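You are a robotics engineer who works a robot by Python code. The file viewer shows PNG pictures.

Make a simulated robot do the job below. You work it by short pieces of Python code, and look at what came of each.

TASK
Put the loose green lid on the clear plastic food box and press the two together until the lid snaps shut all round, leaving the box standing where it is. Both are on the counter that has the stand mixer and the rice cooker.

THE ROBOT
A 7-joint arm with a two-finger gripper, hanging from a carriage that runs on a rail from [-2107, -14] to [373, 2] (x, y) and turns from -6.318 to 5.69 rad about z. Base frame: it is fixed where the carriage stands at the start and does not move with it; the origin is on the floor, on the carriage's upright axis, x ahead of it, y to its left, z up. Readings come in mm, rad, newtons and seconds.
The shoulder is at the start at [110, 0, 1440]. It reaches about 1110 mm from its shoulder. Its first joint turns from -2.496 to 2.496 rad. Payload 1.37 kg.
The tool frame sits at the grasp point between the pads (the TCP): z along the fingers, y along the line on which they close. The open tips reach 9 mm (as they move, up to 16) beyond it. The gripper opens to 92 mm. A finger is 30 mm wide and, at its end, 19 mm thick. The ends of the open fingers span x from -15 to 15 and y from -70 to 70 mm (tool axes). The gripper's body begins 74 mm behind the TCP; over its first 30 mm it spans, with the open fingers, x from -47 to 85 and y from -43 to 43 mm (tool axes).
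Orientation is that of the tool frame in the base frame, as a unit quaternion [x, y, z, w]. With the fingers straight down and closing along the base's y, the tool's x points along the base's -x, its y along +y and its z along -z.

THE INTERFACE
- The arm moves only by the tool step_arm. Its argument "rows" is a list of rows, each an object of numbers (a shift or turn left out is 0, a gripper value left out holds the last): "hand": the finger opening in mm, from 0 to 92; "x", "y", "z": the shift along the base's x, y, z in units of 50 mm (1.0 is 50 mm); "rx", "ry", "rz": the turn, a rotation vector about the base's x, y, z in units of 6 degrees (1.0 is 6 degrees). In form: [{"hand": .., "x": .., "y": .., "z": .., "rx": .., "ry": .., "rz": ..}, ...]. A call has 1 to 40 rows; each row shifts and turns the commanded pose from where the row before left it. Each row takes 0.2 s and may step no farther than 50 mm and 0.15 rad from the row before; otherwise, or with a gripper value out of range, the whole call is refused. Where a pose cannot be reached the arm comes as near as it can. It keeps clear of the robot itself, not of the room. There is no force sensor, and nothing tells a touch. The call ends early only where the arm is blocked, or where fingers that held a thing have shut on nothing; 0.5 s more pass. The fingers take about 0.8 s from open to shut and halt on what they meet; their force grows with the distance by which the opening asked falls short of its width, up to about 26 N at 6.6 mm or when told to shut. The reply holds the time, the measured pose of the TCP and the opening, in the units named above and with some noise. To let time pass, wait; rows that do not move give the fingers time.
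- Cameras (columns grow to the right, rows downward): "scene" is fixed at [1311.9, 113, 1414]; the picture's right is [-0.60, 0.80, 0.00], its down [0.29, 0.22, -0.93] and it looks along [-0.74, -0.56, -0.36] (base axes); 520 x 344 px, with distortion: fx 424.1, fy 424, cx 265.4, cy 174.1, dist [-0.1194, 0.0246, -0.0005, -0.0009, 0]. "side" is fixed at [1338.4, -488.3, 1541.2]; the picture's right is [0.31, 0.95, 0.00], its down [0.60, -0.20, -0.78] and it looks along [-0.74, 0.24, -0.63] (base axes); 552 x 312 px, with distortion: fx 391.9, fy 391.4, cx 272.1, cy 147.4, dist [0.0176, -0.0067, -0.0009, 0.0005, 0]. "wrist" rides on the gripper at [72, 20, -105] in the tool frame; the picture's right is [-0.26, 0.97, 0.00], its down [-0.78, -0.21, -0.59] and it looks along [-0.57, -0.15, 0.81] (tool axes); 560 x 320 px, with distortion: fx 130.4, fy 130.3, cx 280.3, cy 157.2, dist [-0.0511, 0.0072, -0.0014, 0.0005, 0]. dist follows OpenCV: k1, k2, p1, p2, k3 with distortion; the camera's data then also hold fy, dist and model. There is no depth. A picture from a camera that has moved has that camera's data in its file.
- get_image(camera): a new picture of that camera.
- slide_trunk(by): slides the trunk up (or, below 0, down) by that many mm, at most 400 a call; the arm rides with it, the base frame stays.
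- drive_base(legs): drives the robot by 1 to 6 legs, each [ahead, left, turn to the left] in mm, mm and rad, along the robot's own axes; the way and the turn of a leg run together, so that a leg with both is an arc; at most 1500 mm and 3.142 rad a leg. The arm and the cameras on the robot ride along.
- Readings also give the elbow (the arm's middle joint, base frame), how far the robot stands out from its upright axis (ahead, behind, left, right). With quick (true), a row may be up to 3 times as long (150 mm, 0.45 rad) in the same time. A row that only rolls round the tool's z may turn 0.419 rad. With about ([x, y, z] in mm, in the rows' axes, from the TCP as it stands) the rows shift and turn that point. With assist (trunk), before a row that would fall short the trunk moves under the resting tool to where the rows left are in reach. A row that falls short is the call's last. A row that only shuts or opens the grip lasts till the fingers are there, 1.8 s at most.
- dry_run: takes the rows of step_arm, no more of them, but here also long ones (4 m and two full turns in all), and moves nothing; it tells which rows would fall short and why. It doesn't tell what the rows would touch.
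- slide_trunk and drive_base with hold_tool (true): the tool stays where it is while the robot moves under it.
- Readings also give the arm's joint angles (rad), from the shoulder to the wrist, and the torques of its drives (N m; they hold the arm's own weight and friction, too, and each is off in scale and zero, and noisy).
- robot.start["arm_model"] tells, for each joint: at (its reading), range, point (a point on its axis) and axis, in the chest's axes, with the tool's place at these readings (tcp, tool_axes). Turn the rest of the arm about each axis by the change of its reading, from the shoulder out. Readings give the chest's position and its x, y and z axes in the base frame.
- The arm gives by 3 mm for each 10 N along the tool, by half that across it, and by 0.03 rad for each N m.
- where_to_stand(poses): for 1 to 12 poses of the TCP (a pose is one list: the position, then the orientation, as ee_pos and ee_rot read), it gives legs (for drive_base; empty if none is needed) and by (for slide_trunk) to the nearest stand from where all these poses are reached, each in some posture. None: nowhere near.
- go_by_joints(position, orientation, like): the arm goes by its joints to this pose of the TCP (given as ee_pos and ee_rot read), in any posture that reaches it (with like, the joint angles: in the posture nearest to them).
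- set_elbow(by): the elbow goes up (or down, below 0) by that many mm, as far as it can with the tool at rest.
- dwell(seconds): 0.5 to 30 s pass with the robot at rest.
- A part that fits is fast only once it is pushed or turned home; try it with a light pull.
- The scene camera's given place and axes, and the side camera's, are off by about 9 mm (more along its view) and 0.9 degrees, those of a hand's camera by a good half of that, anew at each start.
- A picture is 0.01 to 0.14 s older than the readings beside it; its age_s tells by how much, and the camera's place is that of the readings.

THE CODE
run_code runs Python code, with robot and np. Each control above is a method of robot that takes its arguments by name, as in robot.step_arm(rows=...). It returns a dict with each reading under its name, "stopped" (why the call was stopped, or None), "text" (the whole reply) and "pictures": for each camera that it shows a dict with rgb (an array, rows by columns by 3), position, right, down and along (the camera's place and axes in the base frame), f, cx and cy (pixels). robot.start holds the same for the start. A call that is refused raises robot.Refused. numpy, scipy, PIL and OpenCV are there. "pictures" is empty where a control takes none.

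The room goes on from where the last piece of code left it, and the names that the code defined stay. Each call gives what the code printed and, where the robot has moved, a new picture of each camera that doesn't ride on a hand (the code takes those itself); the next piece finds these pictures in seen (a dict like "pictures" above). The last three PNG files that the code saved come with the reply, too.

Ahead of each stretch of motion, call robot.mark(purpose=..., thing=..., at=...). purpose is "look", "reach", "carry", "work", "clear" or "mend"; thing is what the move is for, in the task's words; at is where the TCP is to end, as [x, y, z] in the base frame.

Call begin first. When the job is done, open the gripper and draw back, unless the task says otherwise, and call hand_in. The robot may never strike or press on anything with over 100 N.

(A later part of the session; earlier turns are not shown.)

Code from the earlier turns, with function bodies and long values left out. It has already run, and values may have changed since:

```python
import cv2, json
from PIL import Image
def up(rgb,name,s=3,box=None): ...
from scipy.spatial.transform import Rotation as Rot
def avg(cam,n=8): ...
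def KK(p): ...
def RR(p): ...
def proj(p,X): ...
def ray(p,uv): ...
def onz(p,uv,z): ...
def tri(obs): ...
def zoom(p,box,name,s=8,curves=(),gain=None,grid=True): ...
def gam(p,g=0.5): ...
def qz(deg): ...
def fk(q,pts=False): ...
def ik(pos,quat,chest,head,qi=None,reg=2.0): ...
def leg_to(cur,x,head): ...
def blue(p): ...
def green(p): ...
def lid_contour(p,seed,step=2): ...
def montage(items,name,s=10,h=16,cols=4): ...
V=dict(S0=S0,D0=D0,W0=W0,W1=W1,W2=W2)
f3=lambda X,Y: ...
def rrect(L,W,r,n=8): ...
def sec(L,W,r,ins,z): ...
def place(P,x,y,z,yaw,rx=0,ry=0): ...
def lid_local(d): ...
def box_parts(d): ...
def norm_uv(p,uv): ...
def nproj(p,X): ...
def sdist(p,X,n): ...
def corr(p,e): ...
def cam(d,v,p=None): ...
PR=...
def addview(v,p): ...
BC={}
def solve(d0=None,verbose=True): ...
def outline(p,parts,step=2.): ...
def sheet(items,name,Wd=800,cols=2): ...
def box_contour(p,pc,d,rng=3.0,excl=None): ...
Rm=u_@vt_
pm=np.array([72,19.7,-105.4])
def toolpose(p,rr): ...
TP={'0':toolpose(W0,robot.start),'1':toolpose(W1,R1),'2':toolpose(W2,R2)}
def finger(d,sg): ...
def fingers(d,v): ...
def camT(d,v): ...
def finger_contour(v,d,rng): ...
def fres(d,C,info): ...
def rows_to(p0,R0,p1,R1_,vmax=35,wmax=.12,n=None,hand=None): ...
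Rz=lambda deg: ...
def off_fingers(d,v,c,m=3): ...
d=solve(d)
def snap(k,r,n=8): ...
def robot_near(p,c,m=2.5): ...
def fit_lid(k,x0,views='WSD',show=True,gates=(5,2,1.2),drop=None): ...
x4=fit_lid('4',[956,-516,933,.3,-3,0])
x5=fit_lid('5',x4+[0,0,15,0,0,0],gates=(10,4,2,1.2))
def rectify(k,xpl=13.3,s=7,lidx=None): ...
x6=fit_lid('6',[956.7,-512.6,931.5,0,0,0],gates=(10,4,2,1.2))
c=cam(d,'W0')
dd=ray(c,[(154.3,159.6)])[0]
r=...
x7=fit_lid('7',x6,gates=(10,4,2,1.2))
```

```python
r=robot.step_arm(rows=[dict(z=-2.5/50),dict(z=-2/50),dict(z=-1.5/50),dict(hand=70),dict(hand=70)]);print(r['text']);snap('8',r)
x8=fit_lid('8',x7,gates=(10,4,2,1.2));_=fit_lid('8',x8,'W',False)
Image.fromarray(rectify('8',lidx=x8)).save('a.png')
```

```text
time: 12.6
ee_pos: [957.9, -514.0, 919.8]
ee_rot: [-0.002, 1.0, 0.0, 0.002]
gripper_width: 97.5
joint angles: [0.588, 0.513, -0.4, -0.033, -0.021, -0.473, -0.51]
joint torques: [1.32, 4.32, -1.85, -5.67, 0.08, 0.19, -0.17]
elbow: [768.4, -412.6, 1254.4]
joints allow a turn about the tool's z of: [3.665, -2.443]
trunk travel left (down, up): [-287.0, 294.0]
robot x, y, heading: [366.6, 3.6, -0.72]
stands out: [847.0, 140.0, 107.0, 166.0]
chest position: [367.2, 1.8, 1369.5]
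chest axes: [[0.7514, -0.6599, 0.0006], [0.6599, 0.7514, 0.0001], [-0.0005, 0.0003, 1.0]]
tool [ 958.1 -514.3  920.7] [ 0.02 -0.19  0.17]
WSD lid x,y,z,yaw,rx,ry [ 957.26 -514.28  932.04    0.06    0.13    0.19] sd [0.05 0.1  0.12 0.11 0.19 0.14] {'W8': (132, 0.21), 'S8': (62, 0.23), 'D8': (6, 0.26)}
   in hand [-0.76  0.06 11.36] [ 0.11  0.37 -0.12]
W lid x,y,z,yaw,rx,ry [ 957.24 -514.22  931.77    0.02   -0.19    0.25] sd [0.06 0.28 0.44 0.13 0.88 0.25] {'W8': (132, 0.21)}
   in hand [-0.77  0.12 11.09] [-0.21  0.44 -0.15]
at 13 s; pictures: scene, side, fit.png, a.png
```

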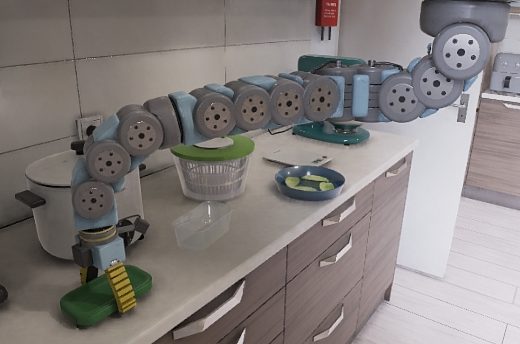

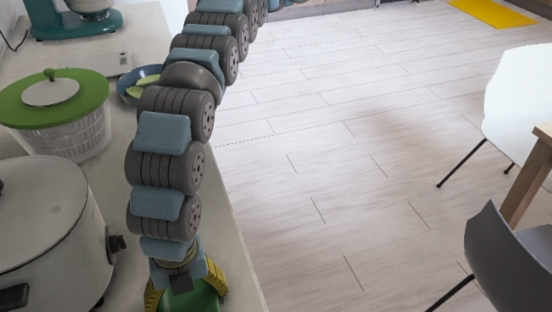

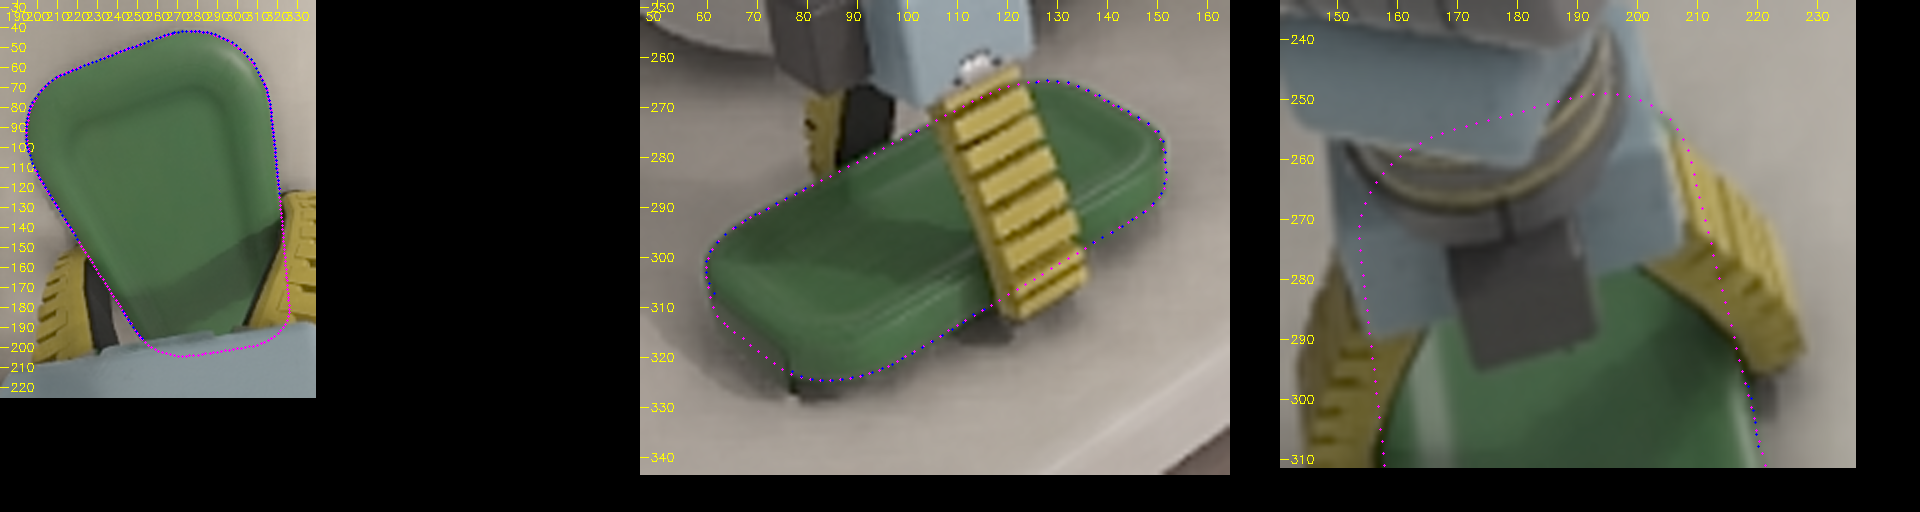

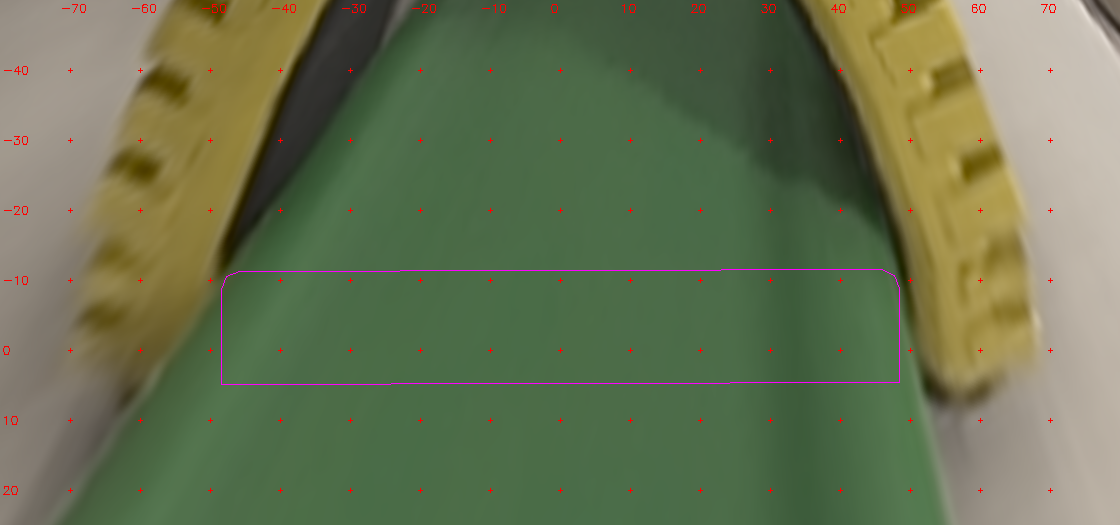

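```python
robot.mark(purpose='carry',thing='green lid',at=[664,-541,960])
r=robot.slide_trunk(by=25);print(r['text']);snap('9',r)
x9=fit_lid('9',x8+[0,0,19,0,0,0],gates=(10,4,2,1.2));_=fit_lid('9',x9,'W',False)
Image.fromarray(rectify('9',lidx=x9)).save('a.png')
```

```text
time: 13.6
ee_pos: [957.2, -514.3, 939.1]
ee_rot: [-0.002, 1.0, 0.0, 0.002]
gripper_width: 97.5
joint angles: [0.581, 0.513, -0.394, -0.035, -0.023, -0.468, -0.513]
joint torques: [1.31, 22.93, -3.29, 6.44, 0.54, -0.17, -0.09]
elbow: [769.6, -412.6, 1273.5]
trunk travel left (down, up): [-312.0, 269.0]
robot x, y, heading: [366.6, 3.6, -0.72]
stands out: [846.0, 140.0, 107.0, 165.0]
chest position: [366.9, 2.7, 1395.6]
chest axes: [[0.7513, -0.6599, 0.0], [0.6599, 0.7513, 0.0], [0.0, 0.0001, 1.0]]
tool [ 957.1 -513.9  940.2] [ 0.03 -0.15  0.28]
WSD lid x,y,z,yaw,rx,ry [ 956.38 -514.2   951.57    0.05    0.6     0.11] sd [0.05 0.1  0.13 0.11 0.22 0.15] {'W9': (131, 0.23), 'S9': (61, 0.4), 'D9': (10, 0.17)}
   in hand [-0.71 -0.3  11.38] [ 0.57  0.26 -0.22]
W lid x,y,z,yaw,rx,ry [ 956.34 -513.75  950.76    0.13   -0.81    0.24] sd [0.06 0.3  0.42 0.13 0.92 0.24] {'W9': (131, 0.21)}
   in hand [-0.76  0.15 10.57] [-0.84  0.39 -0.14]
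at 14 s; pictures: scene, side, fit.png, a.png
```

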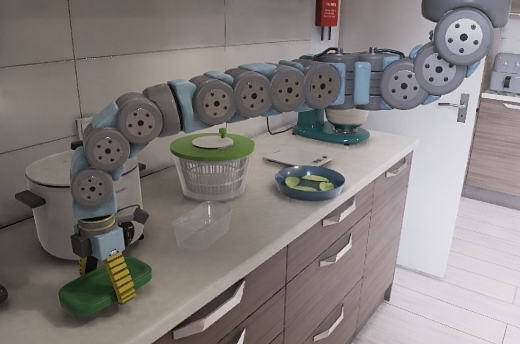

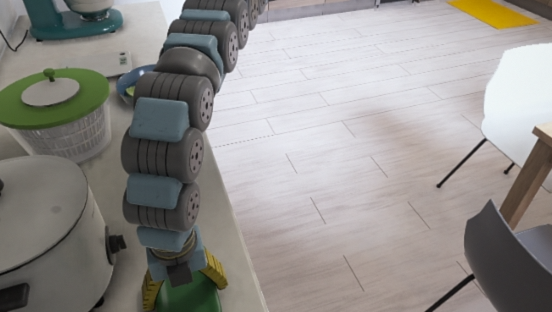

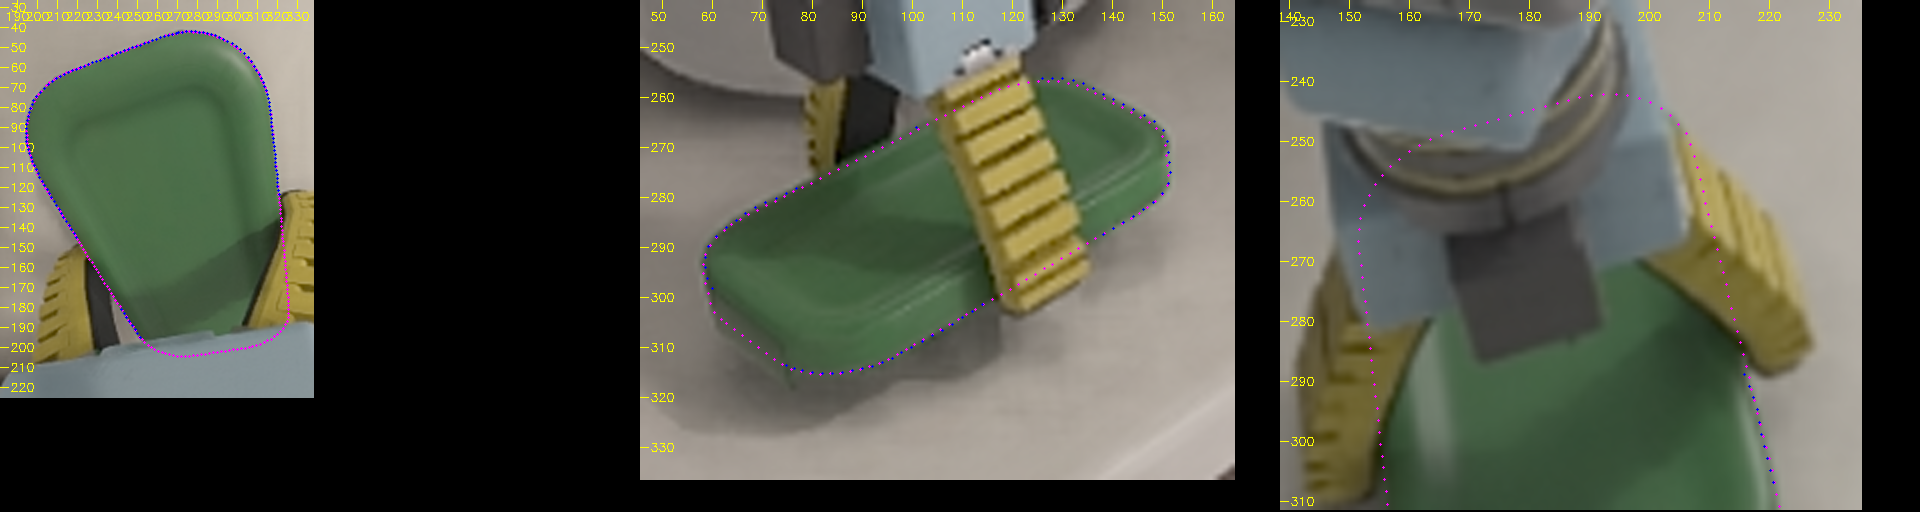

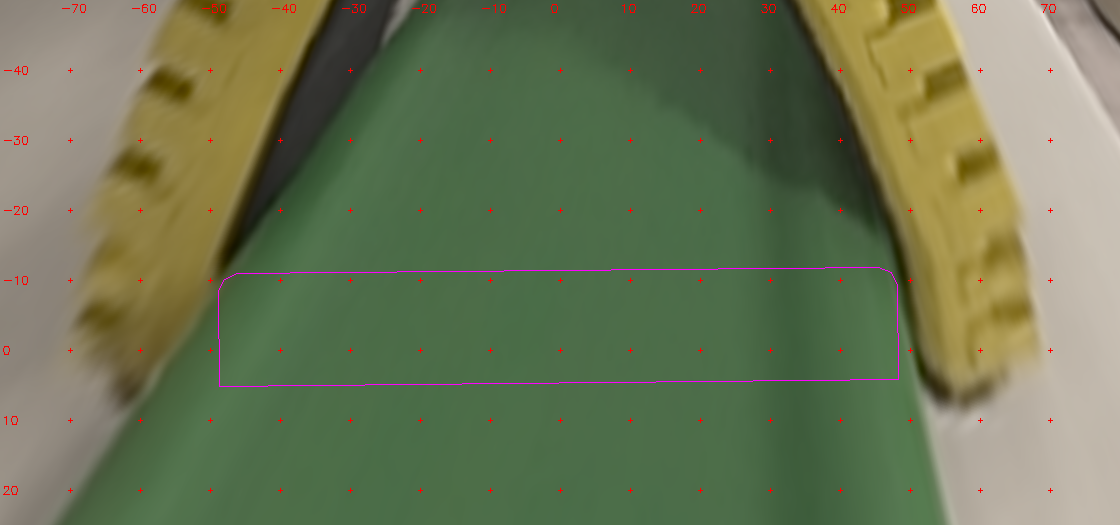

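```python
print('cooker knob',tri([(cam(d,'D0'),(123.5,241)),(cam(d,'W3'),f3(448,148))]))
from scipy.interpolate import PchipInterpolator
def path_rows(wp,n):
    wp=np.array(wp,float);s=np.r_[0,np.cumsum(np.linalg.norm(np.diff(wp[:,:3],axis=0),axis=1))];f=PchipInterpolator(s/s[-1],wp)
    w=np.sin(np.pi*(np.arange(n)+.5)/n)**.8;P=f(np.clip(np.r_[0,np.cumsum(w/w.sum())],0,1))
    return [dict(x=float(a[0]/50),y=float(a[1]/50),z=float(a[2]/50),rz=float(a[3]/6)) for a in np.diff(P,axis=0)]
p=TP['9'][1]
rows=path_rows([[*p,.25],[925,-513,975,.5],[850,-513,1000,2],[770,-522,1001,6],[700,-536,996,9],[665,-541.4,985,9.3]],13)
dr=robot.dry_run(rows=rows+[dict(z=-.8)]);print(dr['text'])
if 'fall short' not in dr['text']:
    r=robot.step_arm(rows=rows);print(r['text']);snap('10',r,10)
    x10=fit_lid('10',[*(TP['10'][1]+[-.7,0,11.2]),9.1,0,0],gates=(6,3,1.5,1.));_=fit_lid('10',x10,'W',False);_=fit_lid('10',x10,'SD',False)
    up(V['W10']['rgb'],'wrist.png')
```

```text
cooker knob (array([ 837.76642201, -601.95444518,  951.49147546]), [5.4, 5.4])
would fall short: row 5, 6, 7, 8, 9, 10, 11, 12 (row 5: joint 2, 3 at its end (1 is at the shoulder); short by 13.0 mm and 0.0 rad; another posture of the arm reaches the last pose; with assist the robot looks for a place from which the rows are in reach)
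at 14 s; pictures: scene, side
```

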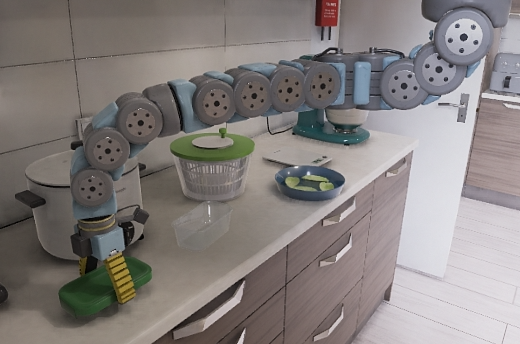

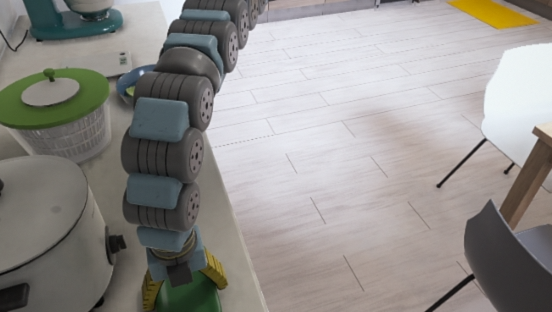

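```python
r=robot.slide_trunk(by=60);print(r['ee_pos'],r['gripper_width'],r['stopped'])
assert r['gripper_width']>95
r=robot.drive_base(legs=[leg_to([366.6,3,-0.7205],120,-0.7205)]);print(r['text']);snap('10',r,10)
x10=fit_lid('10',[*(TP['10'][1]+[-.7,0,11.2]),0,0,0],gates=(6,3,1.5,1.));_=fit_lid('10',x10,'W',False);_=fit_lid('10',x10,'SD',False)
up(V['W10']['rgb'],'wrist.png')
```

```text
[956.8, -515.0, 1000.0] 97.5 None
time: 16.9
ee_pos: [704.6, -516.4, 1000.9]
ee_rot: [-0.002, 1.0, 0.0, 0.002]
gripper_width: 97.5
joint angles: [0.581, 0.511, -0.394, -0.035, -0.026, -0.469, -0.515]
joint torques: [2.27, 23.14, -3.65, 6.98, 0.41, -0.29, 0.01]
elbow: [518.5, -411.0, 1336.9]
trunk travel left (down, up): [-372.0, 209.0]
robot x, y, heading: [110.8, -0.5, -0.727]
stands out: [846.0, 140.0, 107.0, 165.0]
chest position: [115.7, 1.7, 1455.1]
chest axes: [[0.7514, -0.6598, 0.0], [0.6598, 0.7514, 0.0], [0.0, 0.0, 1.0]]
tool [ 705.4 -515.8 1000.5] [ 0.04 -0.16  0.19]
WSD lid x,y,z,yaw,rx,ry [ 704.68 -515.99 1011.28    0.04    0.14    0.42] sd [0.05 0.11 0.13 0.11 0.25 0.15] {'W10': (132, 0.21), 'S10': (44, 0.25), 'D10': (26, 0.36)}
   in hand [-0.69 -0.15 10.75] [ 0.1   0.58 -0.15]
W lid x,y,z,yaw,rx,ry [ 704.65 -515.8  1011.04    0.01   -0.6     0.39] sd [0.06 0.3  0.45 0.13 0.95 0.25] {'W10': (132, 0.2)}
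   in hand [-0.73  0.03 10.5 ] [-0.64  0.55 -0.19]
SD lid x,y,z,yaw,rx,ry [ 704.81 -515.91 1011.05    0.19    0.63    0.27] sd [0.53 0.42 0.36 0.45 0.32 0.22] {'S10': (44, 0.25), 'D10': (26, 0.33)}
   in hand [-0.57 -0.07 10.51] [ 0.59  0.42 -0.  ]
at 17 s; pictures: scene, side, fit.png, wrist.png
```

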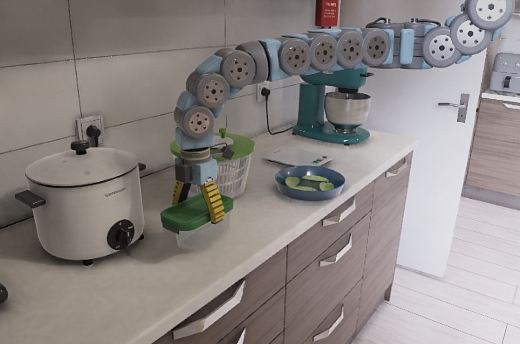

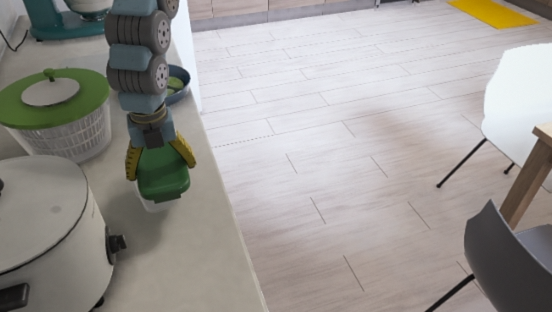

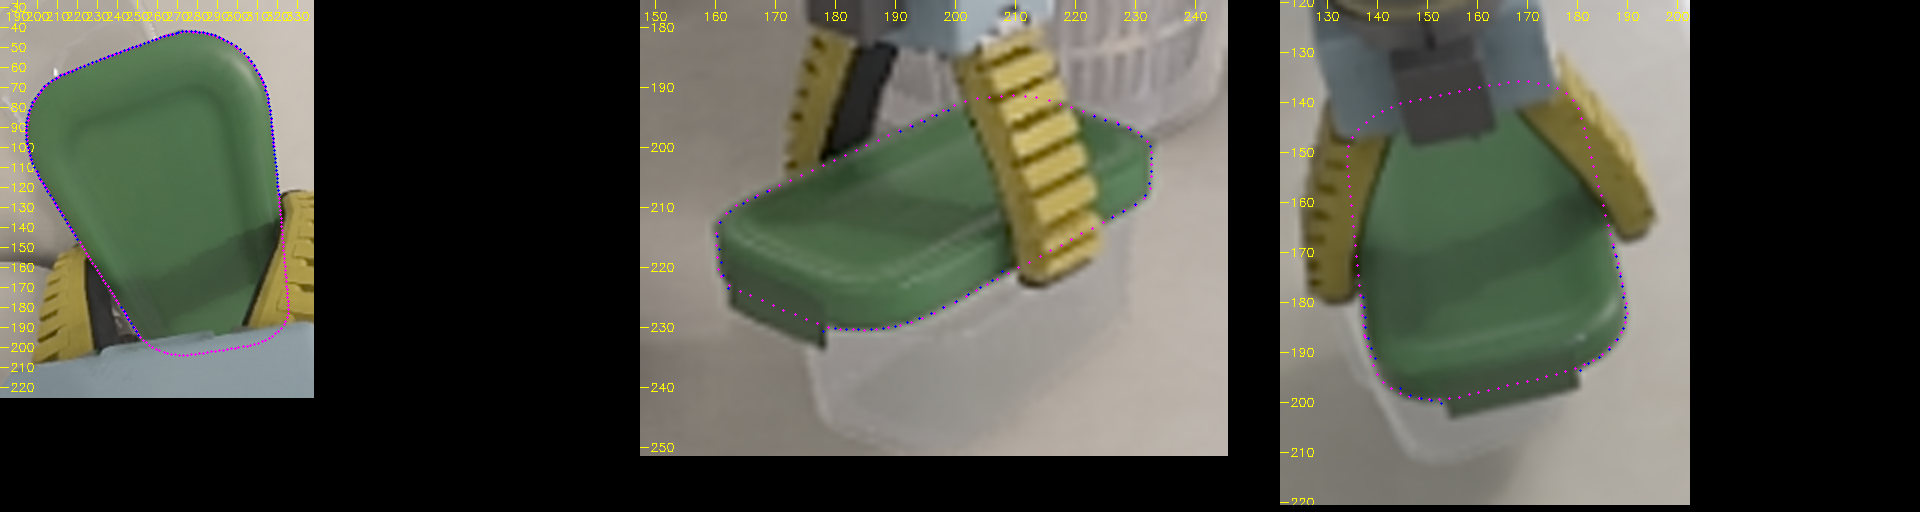

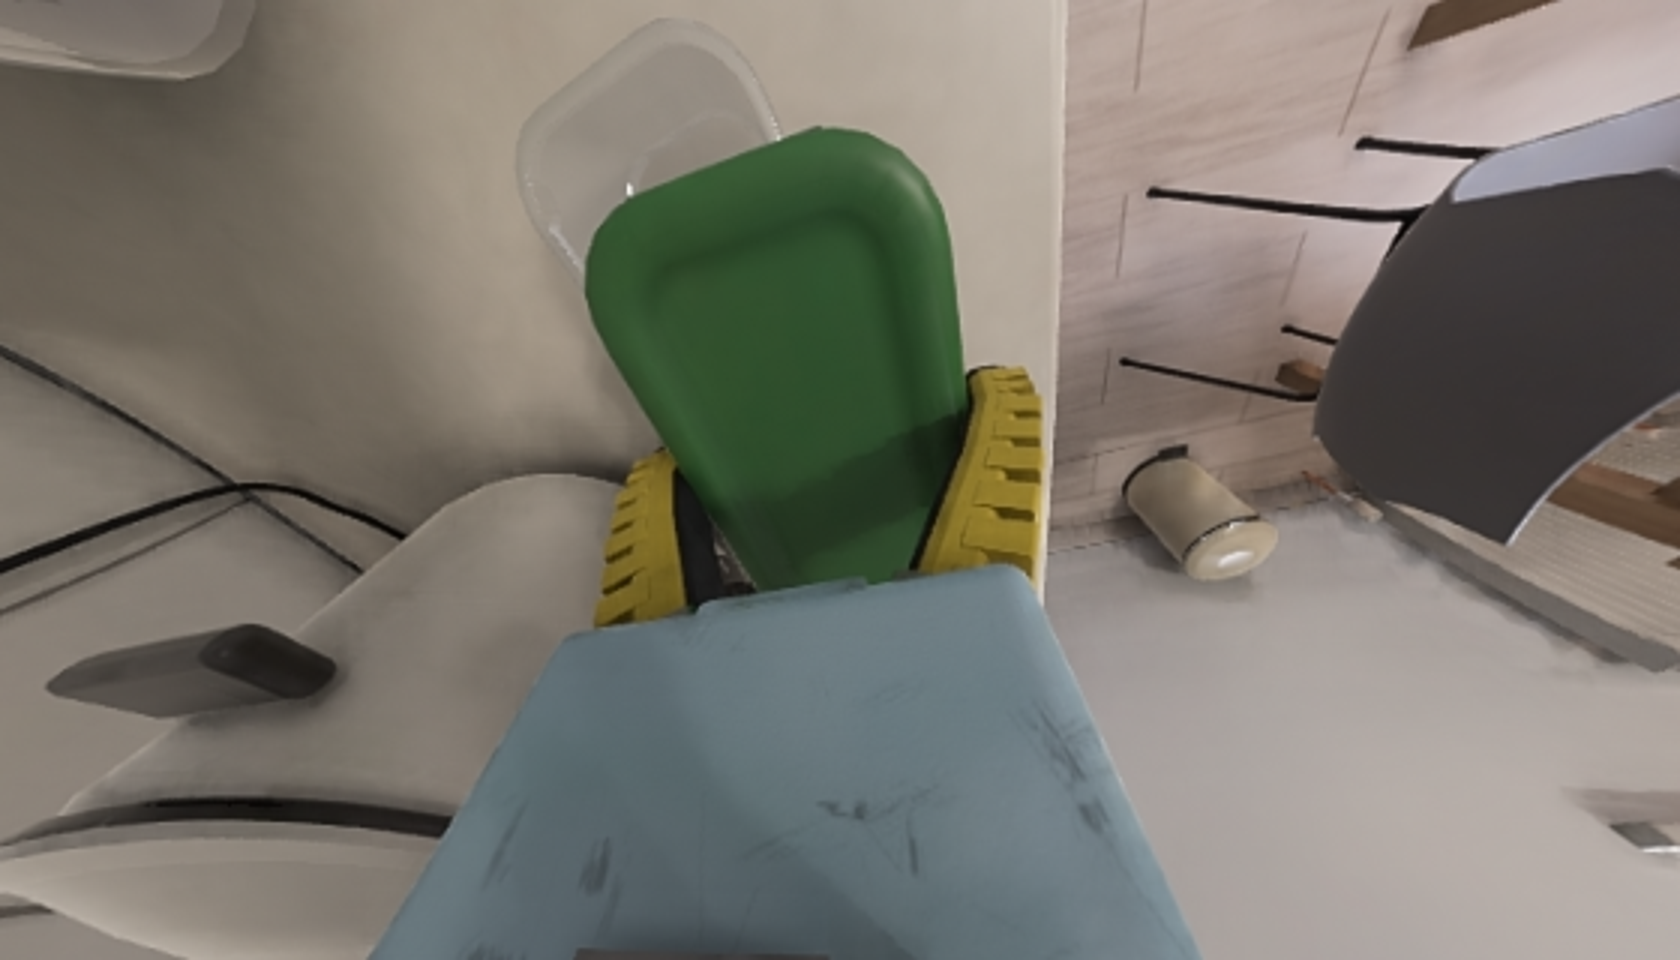

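```python
w=dict(V['W10']);R,t=TP['10'];w['position']=t+R@pm;w['right'],w['down'],w['along']=Rm@R.T
addview('W10',w);d={k:d.get(k,PR[k][0]) for k in PR}
ct=cam(d,'W10');XL=place(lid_local(d),*x10);old=outline(ct,box_parts(d))[:,:2]
BC['W10']=box_contour(w,ct,d,3,lambda u,v:sdist(ct,XL,norm_uv(w,[(u,v)]))[0]<4 or v>100);print(len(BC['W10']))
d_old=d;d=solve(d)
zoom(w,(160,0,275,100),'a.png',10,curves=[(old,(255,0,0)),(outline(cam(d,'W10'),box_parts(d))[:,:2],(0,255,0)),(BC['W10'],(0,0,255))],gain=(30,99.5))
```

```text
81
lx=955.94(0.48) ly=-514.43(0.31) lz=930.91(2.59) la=0.21(0.13) lL=168.16(0.49) lW=97.10(0.28) lr=29.98(0.46) lh=15.99(0.60) le=2.56(1.23) bx=663.71(0.56) by=-541.98(0.43) bz=963.34(2.60) ba=9.29(0.16) bL=161.98(0.63) bW=90.05(0.39) br=25.71(0.39) bt=2.82(0.63) bi=8.39(0.82) bL2=144.56(0.98) bW2=74.10(0.69) br2=22.83(1.23) bh=52.18(0.46) Sc0=-2.24(1.14) Sc1=-6.66(2.47) Sc2=-1.25(0.99) Sc3=0.17(0.09) Sc4=1.01(0.09) Sc5=-0.42(0.05) Dc0=-0.20(0.78) Dc1=2.96(2.17) Dc2=2.79(1.68) Dc3=-0.42(0.10) Dc4=0.00(0.07) Dc5=0.18(0.05) Wc0=6.22(0.20) Wc1=6.19(1.51) Wc2=-10.30(2.03) Wc3=-0.03(0.09) Wc4=-0.28(0.08) Wc5=0.09(0.07) fa=51.72(1.08) fth=23.32(0.24) fz=11.46(2.48) ft=16.87(0.27) ft2=21.84(0.38) fw=26.44(0.39) fw2=27.13(0.76) fr=3.22(0.47)
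{'LS0': 0.15, 'LD0': 0.16, 'LW0': 0.18, 'LW1': 0.17, 'LW2': 0.12, 'LW3': 0.12, 'BS0': 0.48, 'BD0': 0.52, 'BW0': 0.5, 'BW1': 0.44, 'BW2': 0.44, 'BW10': 0.62, 'dot[ 876. -665. 1108.]': 0.21, 'dot2[ 885. -735. 1120.]': 0.05, 'knob[ 835. -750. 1141.]': 0.31, 'corner[1912. -390.  908.]': 0.17, 'spk[ 379. -728. 1082.]': 0.01, 'leg[1242.  215.   -2.]': 0.13, 'red[1125. -634.  934.]': 0.05, 'leg2[812. 230.  -0.]': 0.05, 'FS0': 0.73, 'FD0': 0.54, 'FD1': 0.54, 'FD2': 0.64, 'FS1': 0.72, 'FS2': 1.26, 'FW1': 0.62, 'FW2': 0.68}
at 17 s; pictures: a.png
```

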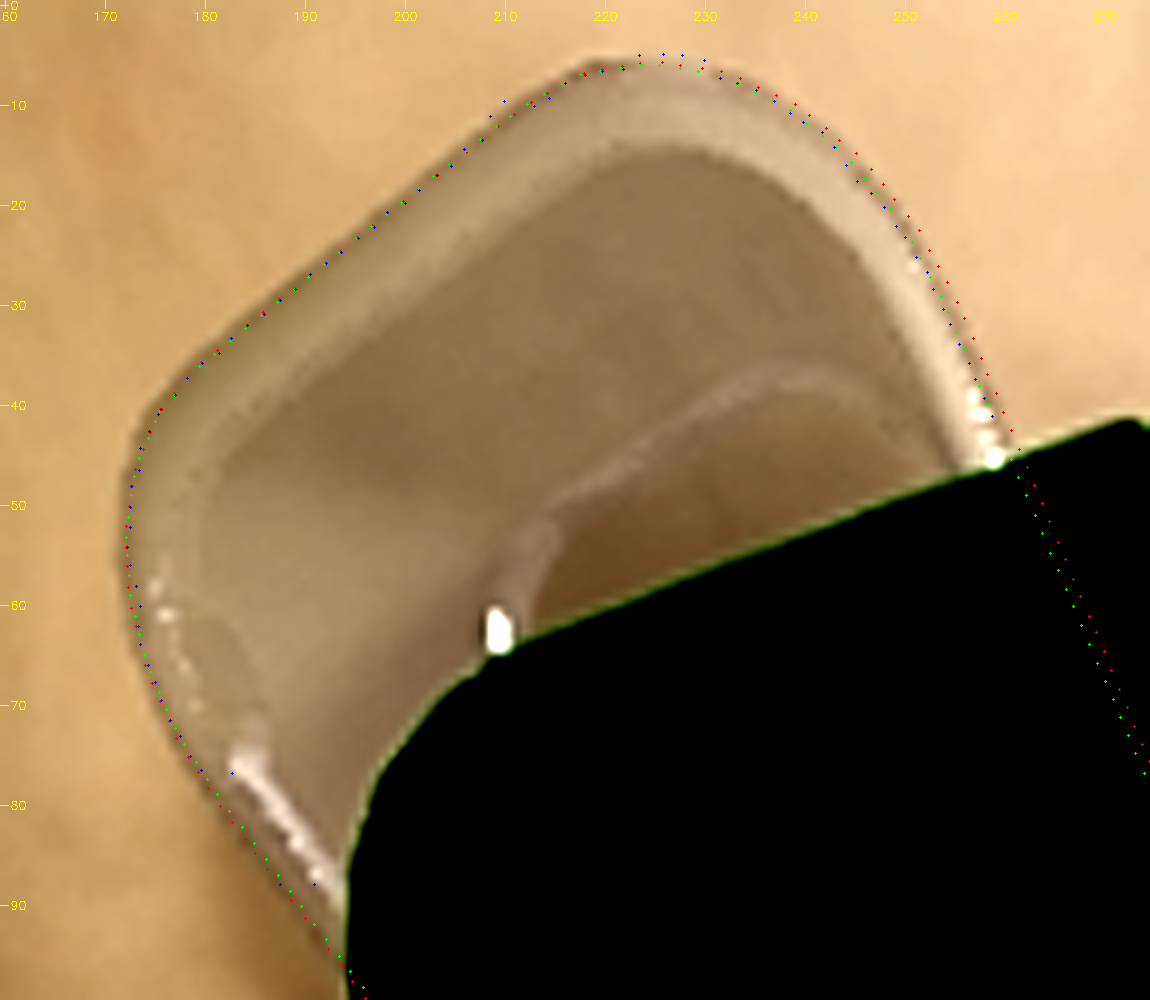

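```python
d=dict(d_old);d.update(bx=663.9,by=-541.8,ba=9.2)
def delta_rows(dx,dy,dz,rx=0,ry=0,rz=0,n=3,hand=None):
    return rows_to(np.zeros(3),np.eye(3),[dx,dy,dz],Rot.from_rotvec(np.radians([rx,ry,rz])).as_matrix(),n=n,hand=hand)
dl=np.array([663.9,-541.8,991])-x10[:3]
rows=delta_rows(dl[0],dl[1],0,0,-.2,9.2-x10[3],n=5)+[dict()]
for row,f in zip(rows,(.08,.14,.2,.23,.22,.13)): row['z']=float(dl[2]*f/50)
dr=robot.dry_run(rows=rows+[dict(z=-1)]);print(dr['text'])
if 'fall short' not in dr['text']:
    r=robot.step_arm(rows=rows);print(r['text']);snap('11',r,10)
    x11=fit_lid('11',[*(TP['11'][1]+[-.7,0,10.6]),9.1,0,0],gates=(6,3,1.5,1.));_=fit_lid('11',x11,'W',False);_=fit_lid('11',x11,'SD',False)
    up(V['W11']['rgb'],'wrist.png')
```

```text
every row is in reach
time: 18.5
ee_pos: [664.5, -541.6, 979.9]
ee_rot: [-0.082, 0.997, 0.0, 0.0]
gripper_width: 97.5
joint angles: [0.688, 0.517, -0.421, -0.059, -0.016, -0.44, -0.726]
joint torques: [1.45, 21.73, -2.52, 6.35, 0.45, -0.27, -0.01]
elbow: [491.8, -431.0, 1331.3]
joints allow a turn about the tool's z of: [4.014, -2.269]
trunk travel left (down, up): [-372.0, 209.0]
robot x, y, heading: [113.5, 1.4, -0.721]
stands out: [833.0, 140.0, 109.0, 186.0]
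chest position: [115.5, 1.2, 1456.2]
chest axes: [[0.7514, -0.6598, 0.0], [0.6598, 0.7514, 0.0], [0.0, 0.0, 1.0]]
tool [ 664.2 -541.2  979.6] [0.04 0.01 9.37]
WSD lid x,y,z,yaw,rx,ry [ 663.53 -541.44  990.73    9.32    0.51    0.37] sd [0.05 0.11 0.14 0.11 0.28 0.15] {'W11': (133, 0.2), 'S11': (36, 0.15), 'D11': (23, 0.34)}
   in hand [-0.7  -0.16 11.1 ] [ 0.47  0.36 -0.05]
W lid x,y,z,yaw,rx,ry [ 663.5  -541.29  990.29    9.26   -0.19    0.56] sd [0.09 0.27 0.43 0.13 0.89 0.22] {'W11': (133, 0.19)}
   in hand [-0.71 -0.01 10.67] [-0.24  0.55 -0.11]
SD lid x,y,z,yaw,rx,ry [ 663.26 -541.42  990.55    9.41    0.66    0.23] sd [0.54 0.45 0.4  0.47 0.39 0.26] {'S11': (36, 0.15), 'D11': (25, 0.52)}
   in hand [-0.97 -0.09 10.92] [0.62 0.22 0.05]
at 18 s; pictures: scene, side, fit.png, wrist.png
```

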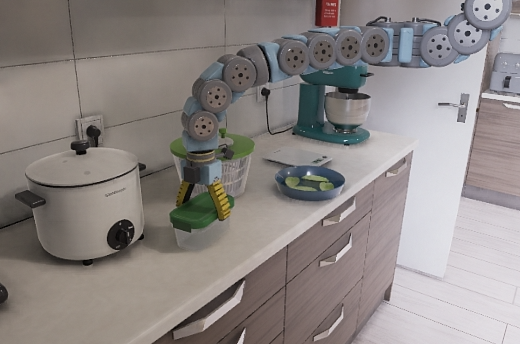

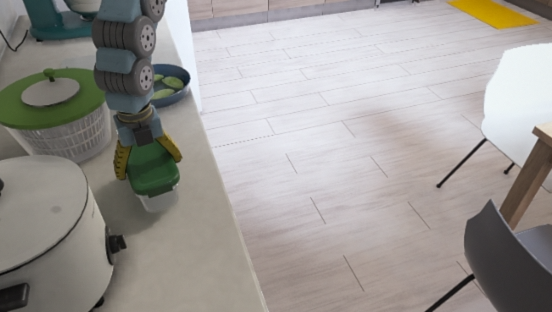

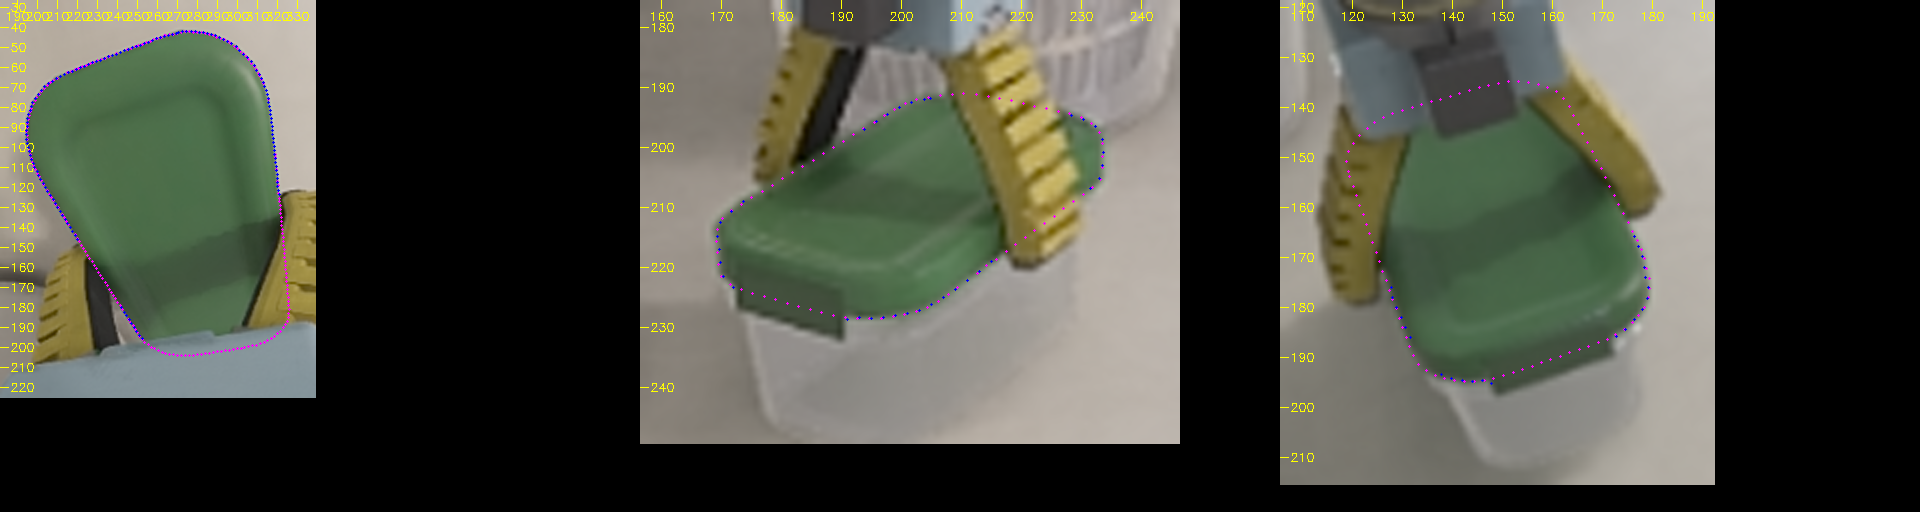

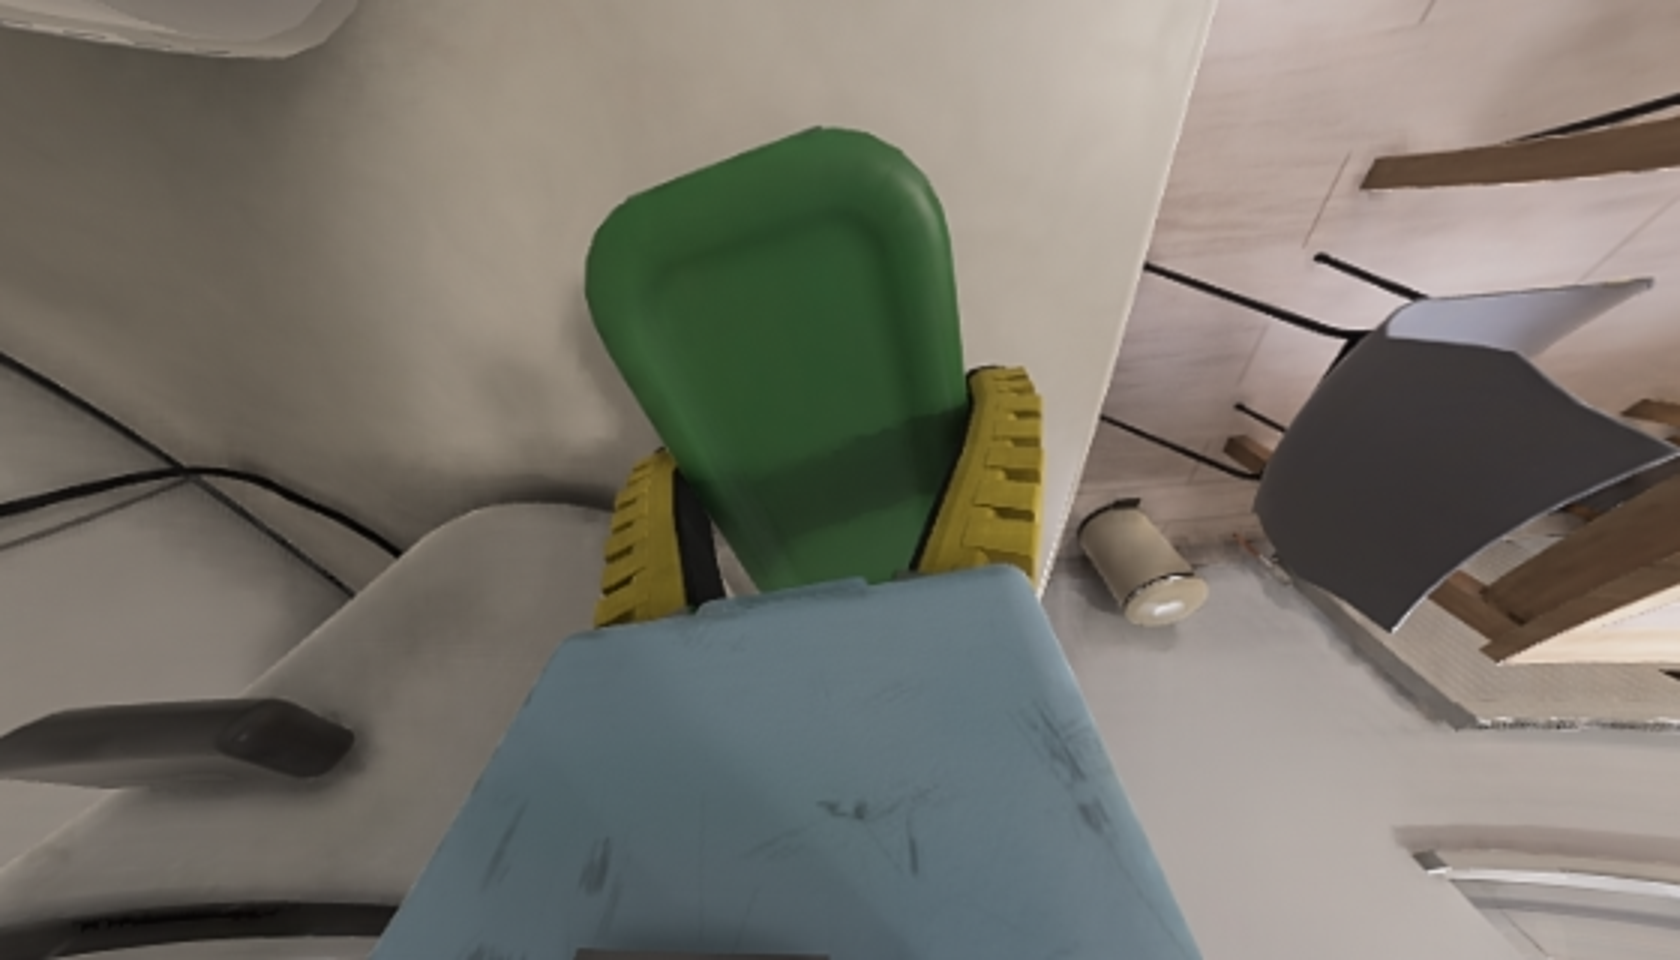

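```python
def brief(r,zc=None): print('t',r['time'],'pos',r['ee_pos'],'cmd z',zc and round(zc,1),'w',r['gripper_width'],'tq',r['joint torques'],r['stopped'])
zc=979.8
r=robot.step_arm(rows=[dict(x=.4/50,y=-.4/50,z=-3/50,ry=-.15/6,rx=-.15/6),dict(z=-4/50),dict(z=-4/50),dict(z=-3/50)]);zc-=14;brief(r,zc)
if r['joint torques'][1]>15:
    r=robot.step_arm(rows=[dict(z=-3/50),dict(z=-3/50),dict(z=-2/50)]);zc-=8;brief(r,zc)
snap('12',r,10)
x12=fit_lid('12',[*(TP['12'][1]+[-.7,0,11]),9.2,0,0],gates=(6,3,1.5,1.));_=fit_lid('12',x12,'W',False);_=fit_lid('12',x12,'SD',False)
def boxcheck(k,name='b.png'):
    sheet([(V[a+k],b,[(outline(cam(d,a+k),box_parts(d))[:,:2],(255,0,0))],(25,99.5)) for a,b in (('S',(160,188,245,258)),('D',(110,140,195,218)))],name,860,2)
boxcheck('12')
```

```text
t 19.6 pos [663.7, -542.5, 965.2] cmd z 965.8 w 97.5 tq [2.15, 22.7, -2.71, 7.79, 0.48, -0.61, 0.0] None
t 20.4 pos [664.8, -543.2, 962.0] cmd z 957.8 w 97.5 tq [2.08, 8.17, -1.02, -1.32, -0.05, 2.84, -0.03] None
tool [ 665.  -542.9  961.9] [-0.2  -0.43  9.45]
WSD lid x,y,z,yaw,rx,ry [ 664.25 -542.98  973.22    9.44    0.48    0.38] sd [0.05 0.11 0.15 0.11 0.29 0.16] {'W12': (133, 0.21), 'S12': (34, 0.19), 'D12': (23, 0.29)}
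   in hand [-0.69  0.04 11.33] [ 0.68  0.81 -0.01]
W lid x,y,z,yaw,rx,ry [ 664.25 -542.91  972.66    9.29   -0.18    0.72] sd [0.08 0.24 0.41 0.13 0.8  0.22] {'W12': (133, 0.19)}
   in hand [-0.69  0.11 10.78] [ 0.02  1.15 -0.16]
SD lid x,y,z,yaw,rx,ry [ 664.04 -542.72  973.12    9.35    0.52    0.12] sd [0.51 0.42 0.39 0.46 0.42 0.29] {'S12': (35, 0.27), 'D12': (23, 0.29)}
   in hand [-0.87  0.33 11.24] [ 0.72  0.55 -0.1 ]
at 20 s; pictures: scene, side, fit.png, b.png
```

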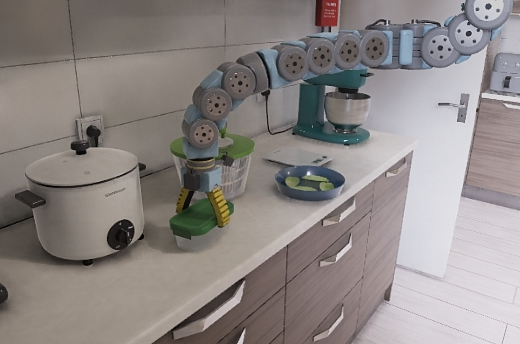

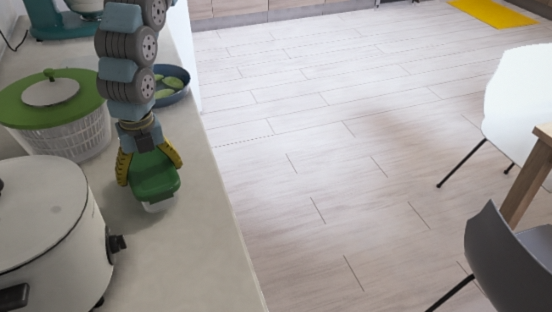

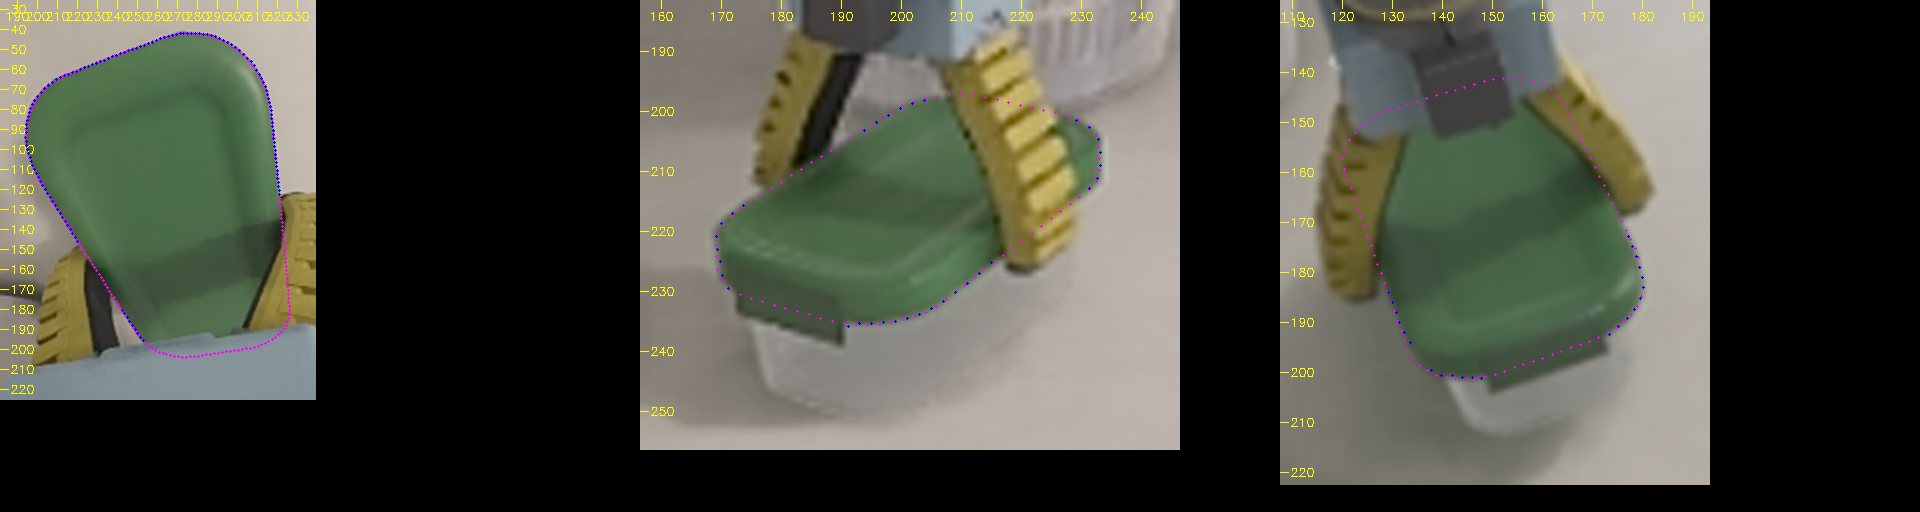

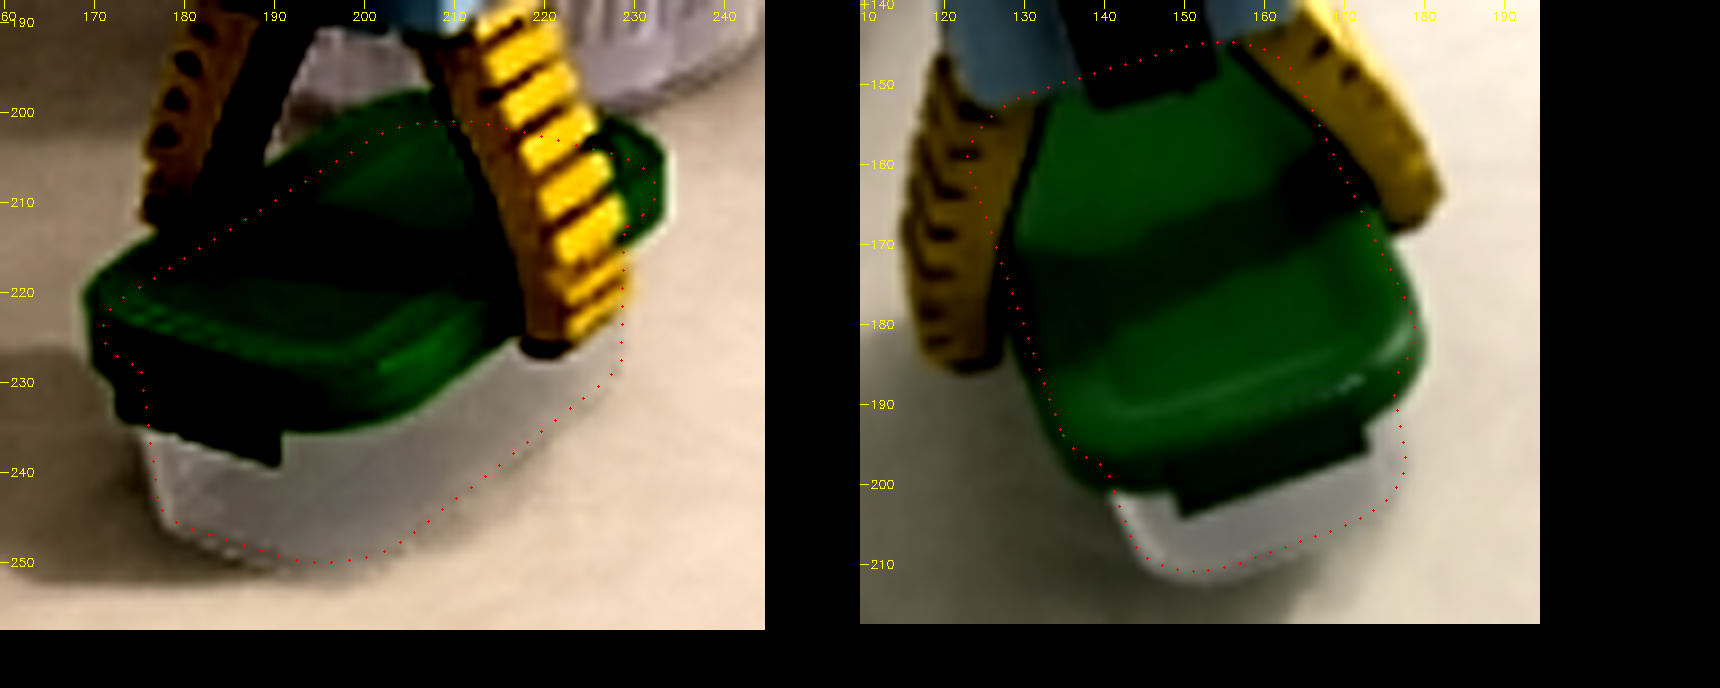

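```python
robot.mark(purpose='work',thing='green lid',at=[664.5,-542,956])
for i in range(3):
    r=robot.step_arm(rows=[dict(z=-1.5/50,x=-.2/50,y=.3/50),dict(z=-1.5/50)]);zc-=3;brief(r,zc)
    if r['gripper_width']>98.8 or r['ee_pos'][2]<958.5 or r['stopped']: break
snap('13',r,10)
x13=fit_lid('13',[*(TP['13'][1]+[-.7,0,11]),9.2,0,0],gates=(6,3,1.5,1.));_=fit_lid('13',x13,'W',False);_=fit_lid('13',x13,'SD',False)
Image.fromarray(rectify('13',lidx=x13)).save('a.png')
```

```text
t 21.0 pos [664.4, -542.5, 960.7] cmd z 954.8 w 97.8 tq [1.84, -1.45, -2.2, -5.31, 0.22, 3.19, -0.04] None
t 21.7 pos [665.0, -541.3, 960.5] cmd z 951.8 w 98.3 tq [0.92, -11.99, -1.68, -12.76, 0.06, 3.41, -0.02] None
t 22.3 pos [666.3, -544.2, 959.2] cmd z 948.8 w 98.9 tq [0.42, -14.8, -1.46, -13.55, 0.12, 3.5, 0.0] None
tool [ 665.9 -543.2  958.9] [-0.23 -0.57  9.51]
WSD lid x,y,z,yaw,rx,ry [ 664.86 -543.17  972.26    9.42    0.43    0.31] sd [0.06 0.12 0.15 0.11 0.31 0.16] {'W13': (132, 0.19), 'S13': (32, 0.32), 'D13': (23, 0.22)}
   in hand [-0.93  0.19 13.37] [ 0.66  0.89 -0.09]
W lid x,y,z,yaw,rx,ry [ 664.87 -543.14  971.82    9.28   -0.05    0.6 ] sd [0.08 0.23 0.39 0.12 0.75 0.22] {'W13': (132, 0.18)}
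   in hand [-0.92  0.22 12.93] [ 0.18  1.17 -0.23]
SD lid x,y,z,yaw,rx,ry [ 663.9  -542.97  971.86    9.37    0.69    0.11] sd [0.5  0.42 0.4  0.48 0.43 0.3 ] {'S13': (32, 0.24), 'D13': (24, 0.31)}
   in hand [-1.84  0.55 12.98] [ 0.91  0.69 -0.14]
at 22 s; pictures: scene, side, fit.png, a.png
```

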